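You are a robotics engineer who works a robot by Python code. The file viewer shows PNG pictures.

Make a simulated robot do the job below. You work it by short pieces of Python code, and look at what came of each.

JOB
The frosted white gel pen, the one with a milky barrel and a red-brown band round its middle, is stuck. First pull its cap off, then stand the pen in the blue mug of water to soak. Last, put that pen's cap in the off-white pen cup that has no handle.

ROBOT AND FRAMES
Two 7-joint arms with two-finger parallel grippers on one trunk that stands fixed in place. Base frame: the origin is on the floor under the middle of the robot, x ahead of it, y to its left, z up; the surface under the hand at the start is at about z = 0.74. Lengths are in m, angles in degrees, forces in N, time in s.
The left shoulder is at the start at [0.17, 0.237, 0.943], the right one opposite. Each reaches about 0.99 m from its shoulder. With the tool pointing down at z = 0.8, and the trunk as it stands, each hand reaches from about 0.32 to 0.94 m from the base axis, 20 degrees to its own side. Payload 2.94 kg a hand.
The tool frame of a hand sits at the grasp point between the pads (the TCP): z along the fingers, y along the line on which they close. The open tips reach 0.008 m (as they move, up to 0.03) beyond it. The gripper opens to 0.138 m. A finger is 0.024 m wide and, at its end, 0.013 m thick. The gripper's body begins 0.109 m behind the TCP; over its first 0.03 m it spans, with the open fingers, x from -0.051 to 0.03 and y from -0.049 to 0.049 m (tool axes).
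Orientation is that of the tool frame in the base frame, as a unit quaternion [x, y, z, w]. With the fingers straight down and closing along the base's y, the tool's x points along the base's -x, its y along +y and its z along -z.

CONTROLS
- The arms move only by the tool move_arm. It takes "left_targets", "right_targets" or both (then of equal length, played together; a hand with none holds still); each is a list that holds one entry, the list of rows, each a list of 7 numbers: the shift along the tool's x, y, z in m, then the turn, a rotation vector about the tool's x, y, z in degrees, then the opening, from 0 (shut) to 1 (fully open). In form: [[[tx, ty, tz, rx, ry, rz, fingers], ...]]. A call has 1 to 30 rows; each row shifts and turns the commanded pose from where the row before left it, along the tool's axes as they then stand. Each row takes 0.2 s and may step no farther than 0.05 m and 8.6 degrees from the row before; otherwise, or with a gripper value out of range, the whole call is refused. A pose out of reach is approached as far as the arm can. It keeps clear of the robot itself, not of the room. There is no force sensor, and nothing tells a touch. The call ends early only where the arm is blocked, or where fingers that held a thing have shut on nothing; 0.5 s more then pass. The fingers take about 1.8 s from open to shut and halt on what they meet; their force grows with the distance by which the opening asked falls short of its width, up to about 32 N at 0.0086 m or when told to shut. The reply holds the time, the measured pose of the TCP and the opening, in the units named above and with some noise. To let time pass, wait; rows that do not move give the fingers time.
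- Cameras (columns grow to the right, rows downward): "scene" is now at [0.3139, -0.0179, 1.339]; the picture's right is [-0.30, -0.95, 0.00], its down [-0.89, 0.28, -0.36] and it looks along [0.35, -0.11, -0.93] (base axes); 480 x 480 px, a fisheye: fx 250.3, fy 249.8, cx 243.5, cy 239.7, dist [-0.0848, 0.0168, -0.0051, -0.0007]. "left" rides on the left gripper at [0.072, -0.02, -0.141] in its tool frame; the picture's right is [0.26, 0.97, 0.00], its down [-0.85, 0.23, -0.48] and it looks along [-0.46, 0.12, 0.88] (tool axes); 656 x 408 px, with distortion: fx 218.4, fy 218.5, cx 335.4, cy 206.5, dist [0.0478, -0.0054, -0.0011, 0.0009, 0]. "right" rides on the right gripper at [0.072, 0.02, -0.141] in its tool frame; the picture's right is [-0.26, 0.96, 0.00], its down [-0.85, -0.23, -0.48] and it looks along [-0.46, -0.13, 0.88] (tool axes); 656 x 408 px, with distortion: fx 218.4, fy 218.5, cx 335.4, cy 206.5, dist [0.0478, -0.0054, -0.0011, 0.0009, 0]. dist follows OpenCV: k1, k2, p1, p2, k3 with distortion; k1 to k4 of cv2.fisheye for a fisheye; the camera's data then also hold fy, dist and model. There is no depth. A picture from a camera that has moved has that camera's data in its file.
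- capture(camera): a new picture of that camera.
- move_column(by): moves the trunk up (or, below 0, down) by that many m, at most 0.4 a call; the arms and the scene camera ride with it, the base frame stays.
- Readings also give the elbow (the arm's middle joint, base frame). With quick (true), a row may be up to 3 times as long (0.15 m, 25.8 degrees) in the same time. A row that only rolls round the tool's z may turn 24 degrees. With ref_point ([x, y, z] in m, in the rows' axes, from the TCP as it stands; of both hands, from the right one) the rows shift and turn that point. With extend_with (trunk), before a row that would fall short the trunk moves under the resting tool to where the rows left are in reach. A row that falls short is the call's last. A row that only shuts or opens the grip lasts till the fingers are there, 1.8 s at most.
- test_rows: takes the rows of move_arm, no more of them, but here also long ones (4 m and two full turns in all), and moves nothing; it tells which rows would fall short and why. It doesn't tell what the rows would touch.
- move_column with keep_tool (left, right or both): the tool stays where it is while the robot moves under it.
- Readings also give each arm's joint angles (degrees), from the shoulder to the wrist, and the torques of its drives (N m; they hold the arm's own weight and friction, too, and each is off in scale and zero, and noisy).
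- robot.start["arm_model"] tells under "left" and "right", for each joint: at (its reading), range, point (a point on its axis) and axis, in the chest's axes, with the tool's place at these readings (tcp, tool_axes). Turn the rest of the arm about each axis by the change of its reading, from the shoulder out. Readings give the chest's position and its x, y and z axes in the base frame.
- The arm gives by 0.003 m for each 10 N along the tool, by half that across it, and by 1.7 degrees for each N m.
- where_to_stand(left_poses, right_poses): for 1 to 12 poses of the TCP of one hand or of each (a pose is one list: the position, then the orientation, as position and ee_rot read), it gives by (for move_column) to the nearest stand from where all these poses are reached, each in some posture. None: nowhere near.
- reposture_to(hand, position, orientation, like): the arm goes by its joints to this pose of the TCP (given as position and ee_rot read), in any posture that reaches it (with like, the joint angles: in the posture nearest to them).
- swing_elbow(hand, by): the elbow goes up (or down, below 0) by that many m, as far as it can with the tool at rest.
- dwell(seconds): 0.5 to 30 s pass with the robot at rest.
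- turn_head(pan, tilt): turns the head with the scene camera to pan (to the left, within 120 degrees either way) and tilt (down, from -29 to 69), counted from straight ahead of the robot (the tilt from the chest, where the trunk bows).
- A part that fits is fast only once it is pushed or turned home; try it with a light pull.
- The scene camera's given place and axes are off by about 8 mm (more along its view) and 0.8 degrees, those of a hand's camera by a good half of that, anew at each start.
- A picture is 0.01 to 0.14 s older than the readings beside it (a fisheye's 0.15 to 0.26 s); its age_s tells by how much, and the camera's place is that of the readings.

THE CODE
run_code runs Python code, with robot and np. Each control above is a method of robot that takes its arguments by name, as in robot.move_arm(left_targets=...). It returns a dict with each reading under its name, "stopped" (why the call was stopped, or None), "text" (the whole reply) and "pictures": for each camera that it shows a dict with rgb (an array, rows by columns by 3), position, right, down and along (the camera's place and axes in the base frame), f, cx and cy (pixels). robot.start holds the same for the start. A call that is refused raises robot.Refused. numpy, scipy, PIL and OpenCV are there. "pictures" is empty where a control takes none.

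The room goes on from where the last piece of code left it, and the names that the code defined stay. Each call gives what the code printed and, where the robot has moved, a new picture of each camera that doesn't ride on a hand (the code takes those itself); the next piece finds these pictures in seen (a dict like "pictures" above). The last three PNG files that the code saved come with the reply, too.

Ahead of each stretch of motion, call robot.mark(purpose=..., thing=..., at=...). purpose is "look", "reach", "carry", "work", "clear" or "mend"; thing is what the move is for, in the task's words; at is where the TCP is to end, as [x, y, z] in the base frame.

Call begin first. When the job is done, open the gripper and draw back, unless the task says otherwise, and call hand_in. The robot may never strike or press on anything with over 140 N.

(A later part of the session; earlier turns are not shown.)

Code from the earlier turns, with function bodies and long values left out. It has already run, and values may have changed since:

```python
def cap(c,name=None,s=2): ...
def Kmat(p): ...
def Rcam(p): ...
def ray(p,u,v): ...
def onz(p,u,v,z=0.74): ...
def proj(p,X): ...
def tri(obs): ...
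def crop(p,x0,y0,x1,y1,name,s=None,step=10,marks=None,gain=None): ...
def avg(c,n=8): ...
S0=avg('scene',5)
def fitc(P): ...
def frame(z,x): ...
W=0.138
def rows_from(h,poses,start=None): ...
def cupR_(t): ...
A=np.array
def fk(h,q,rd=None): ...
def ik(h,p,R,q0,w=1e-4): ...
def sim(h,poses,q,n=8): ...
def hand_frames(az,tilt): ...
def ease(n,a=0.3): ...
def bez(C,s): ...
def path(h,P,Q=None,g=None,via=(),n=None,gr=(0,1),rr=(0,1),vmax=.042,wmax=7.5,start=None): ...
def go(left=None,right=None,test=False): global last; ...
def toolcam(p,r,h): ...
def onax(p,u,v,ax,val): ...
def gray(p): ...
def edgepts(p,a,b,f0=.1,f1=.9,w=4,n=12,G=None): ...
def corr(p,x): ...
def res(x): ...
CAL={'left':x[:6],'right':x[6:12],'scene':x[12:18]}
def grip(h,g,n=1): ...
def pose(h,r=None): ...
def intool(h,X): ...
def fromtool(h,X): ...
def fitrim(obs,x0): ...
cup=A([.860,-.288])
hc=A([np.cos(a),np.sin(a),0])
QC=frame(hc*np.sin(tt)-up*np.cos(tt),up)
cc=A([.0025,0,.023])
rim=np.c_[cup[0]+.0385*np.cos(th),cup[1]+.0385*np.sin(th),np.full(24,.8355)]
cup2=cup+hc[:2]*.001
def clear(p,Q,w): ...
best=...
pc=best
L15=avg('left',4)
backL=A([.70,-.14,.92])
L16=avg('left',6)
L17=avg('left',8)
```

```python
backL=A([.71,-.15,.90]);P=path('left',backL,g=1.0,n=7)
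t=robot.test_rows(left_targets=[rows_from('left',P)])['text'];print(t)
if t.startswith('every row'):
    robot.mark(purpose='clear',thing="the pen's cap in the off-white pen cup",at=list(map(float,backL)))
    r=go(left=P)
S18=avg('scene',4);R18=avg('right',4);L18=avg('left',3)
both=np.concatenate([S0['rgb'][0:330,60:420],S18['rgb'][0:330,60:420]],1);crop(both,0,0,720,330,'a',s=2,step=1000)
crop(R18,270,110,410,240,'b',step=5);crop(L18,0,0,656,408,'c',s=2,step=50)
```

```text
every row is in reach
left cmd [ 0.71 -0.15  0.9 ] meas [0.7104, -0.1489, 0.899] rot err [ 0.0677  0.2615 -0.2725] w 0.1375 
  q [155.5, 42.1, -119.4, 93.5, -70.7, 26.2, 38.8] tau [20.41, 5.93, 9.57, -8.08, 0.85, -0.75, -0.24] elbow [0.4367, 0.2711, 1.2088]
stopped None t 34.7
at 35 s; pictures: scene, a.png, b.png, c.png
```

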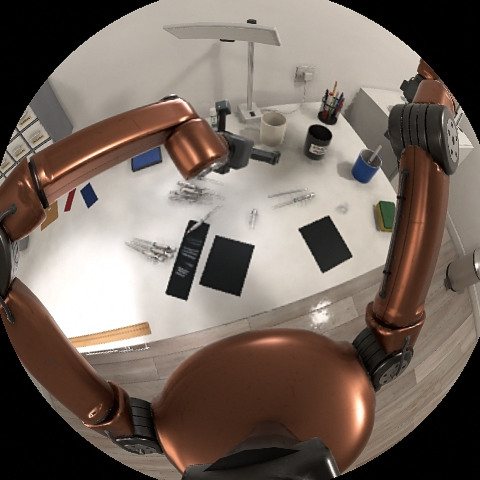

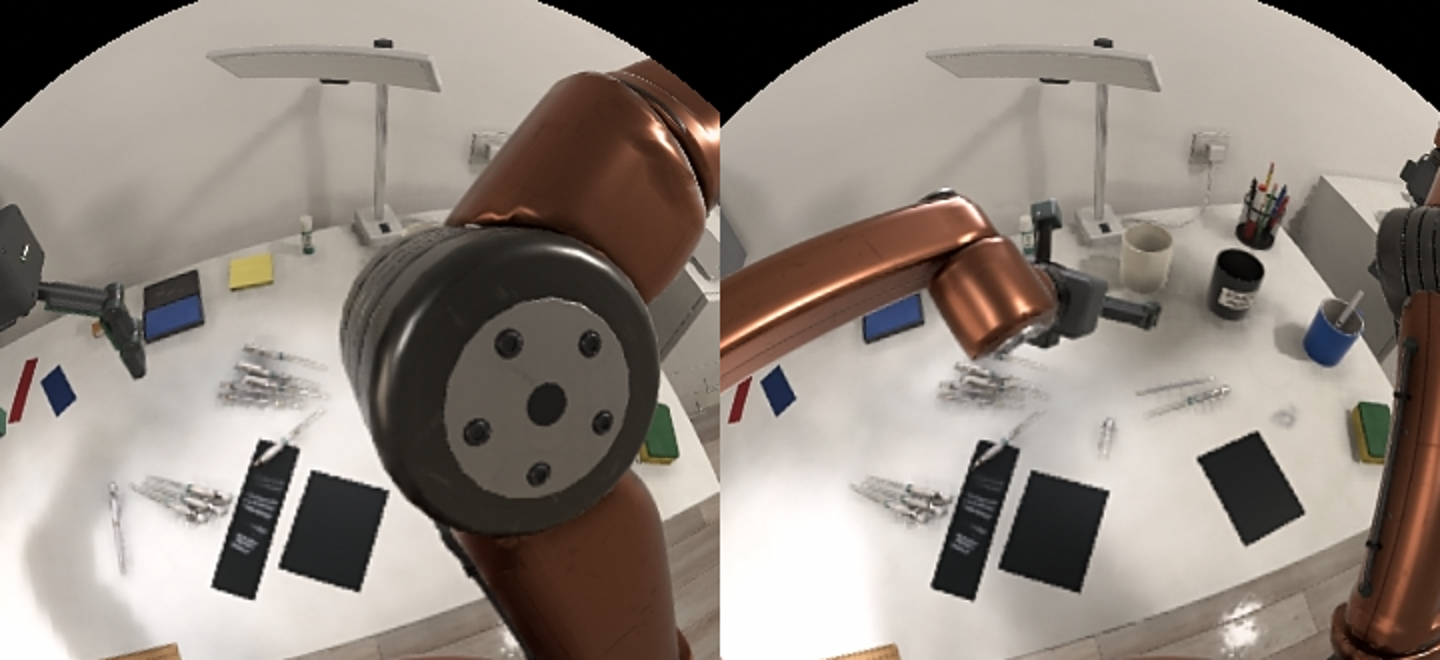

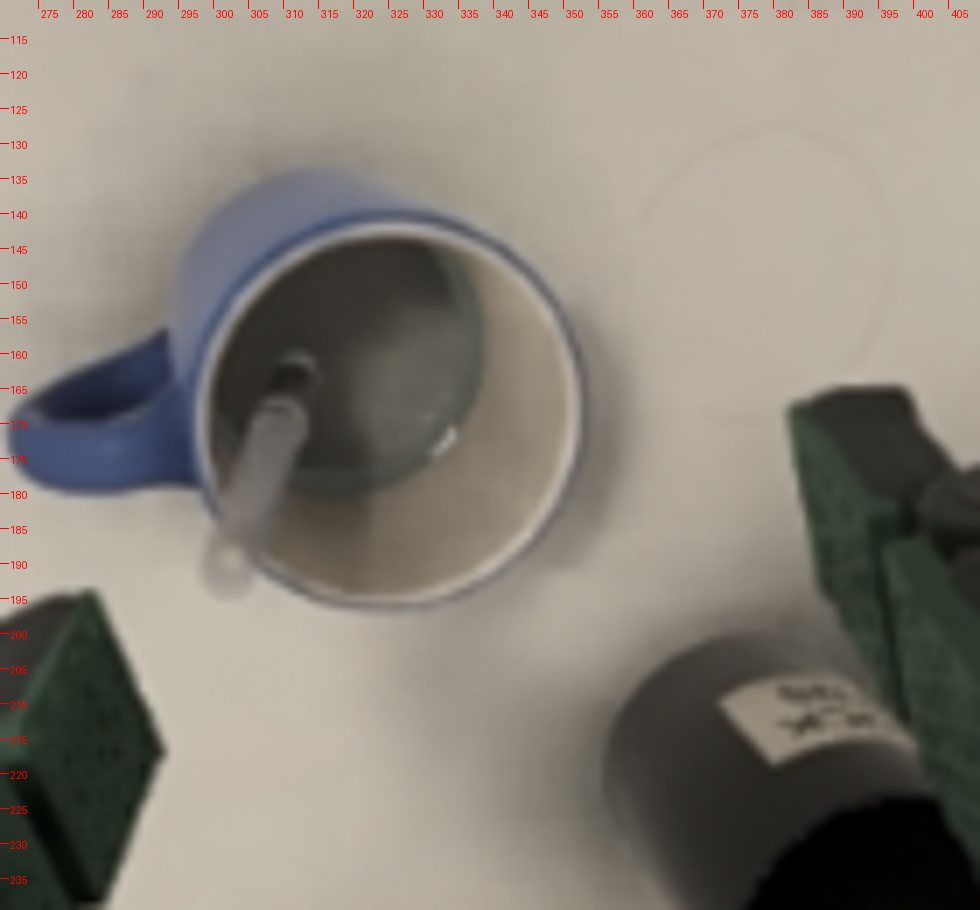

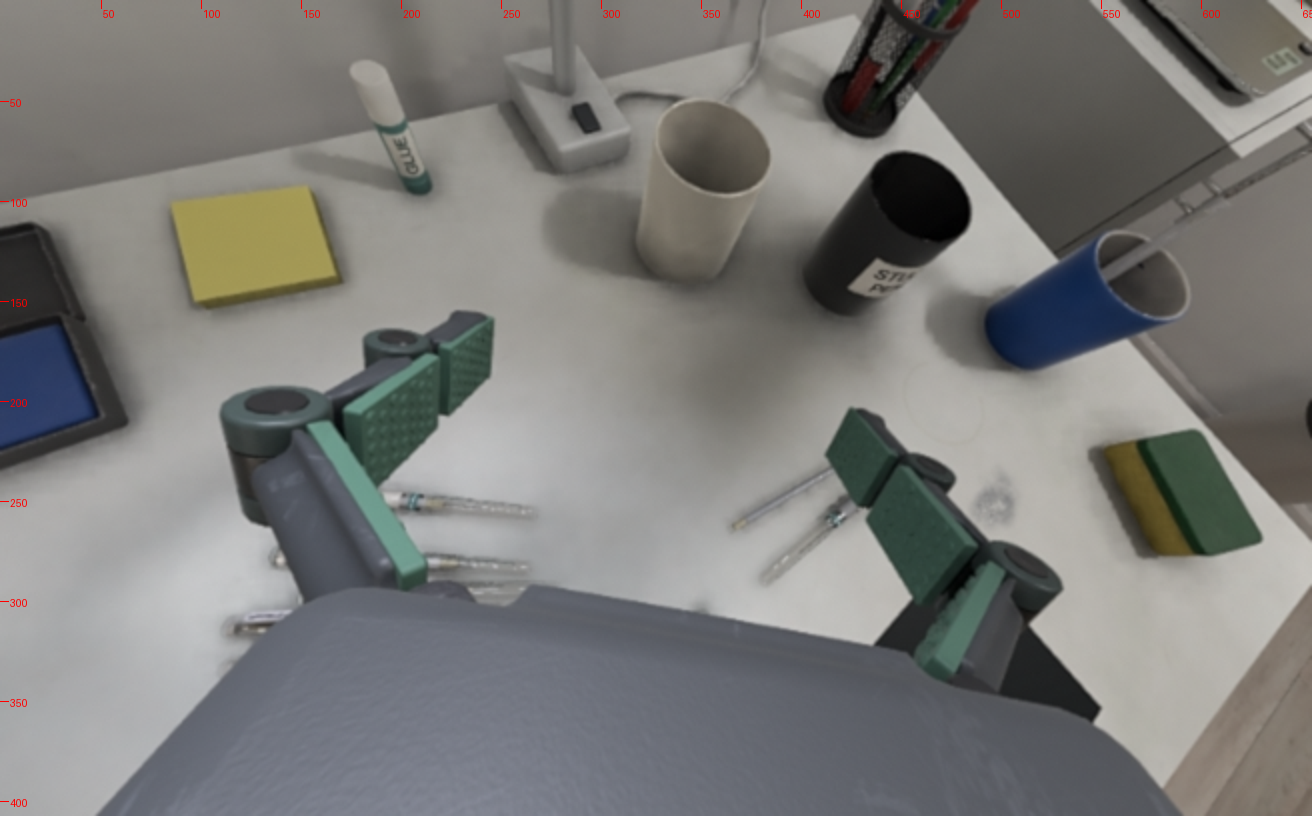

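Request:
hand_in()

```text
Handed in.
```

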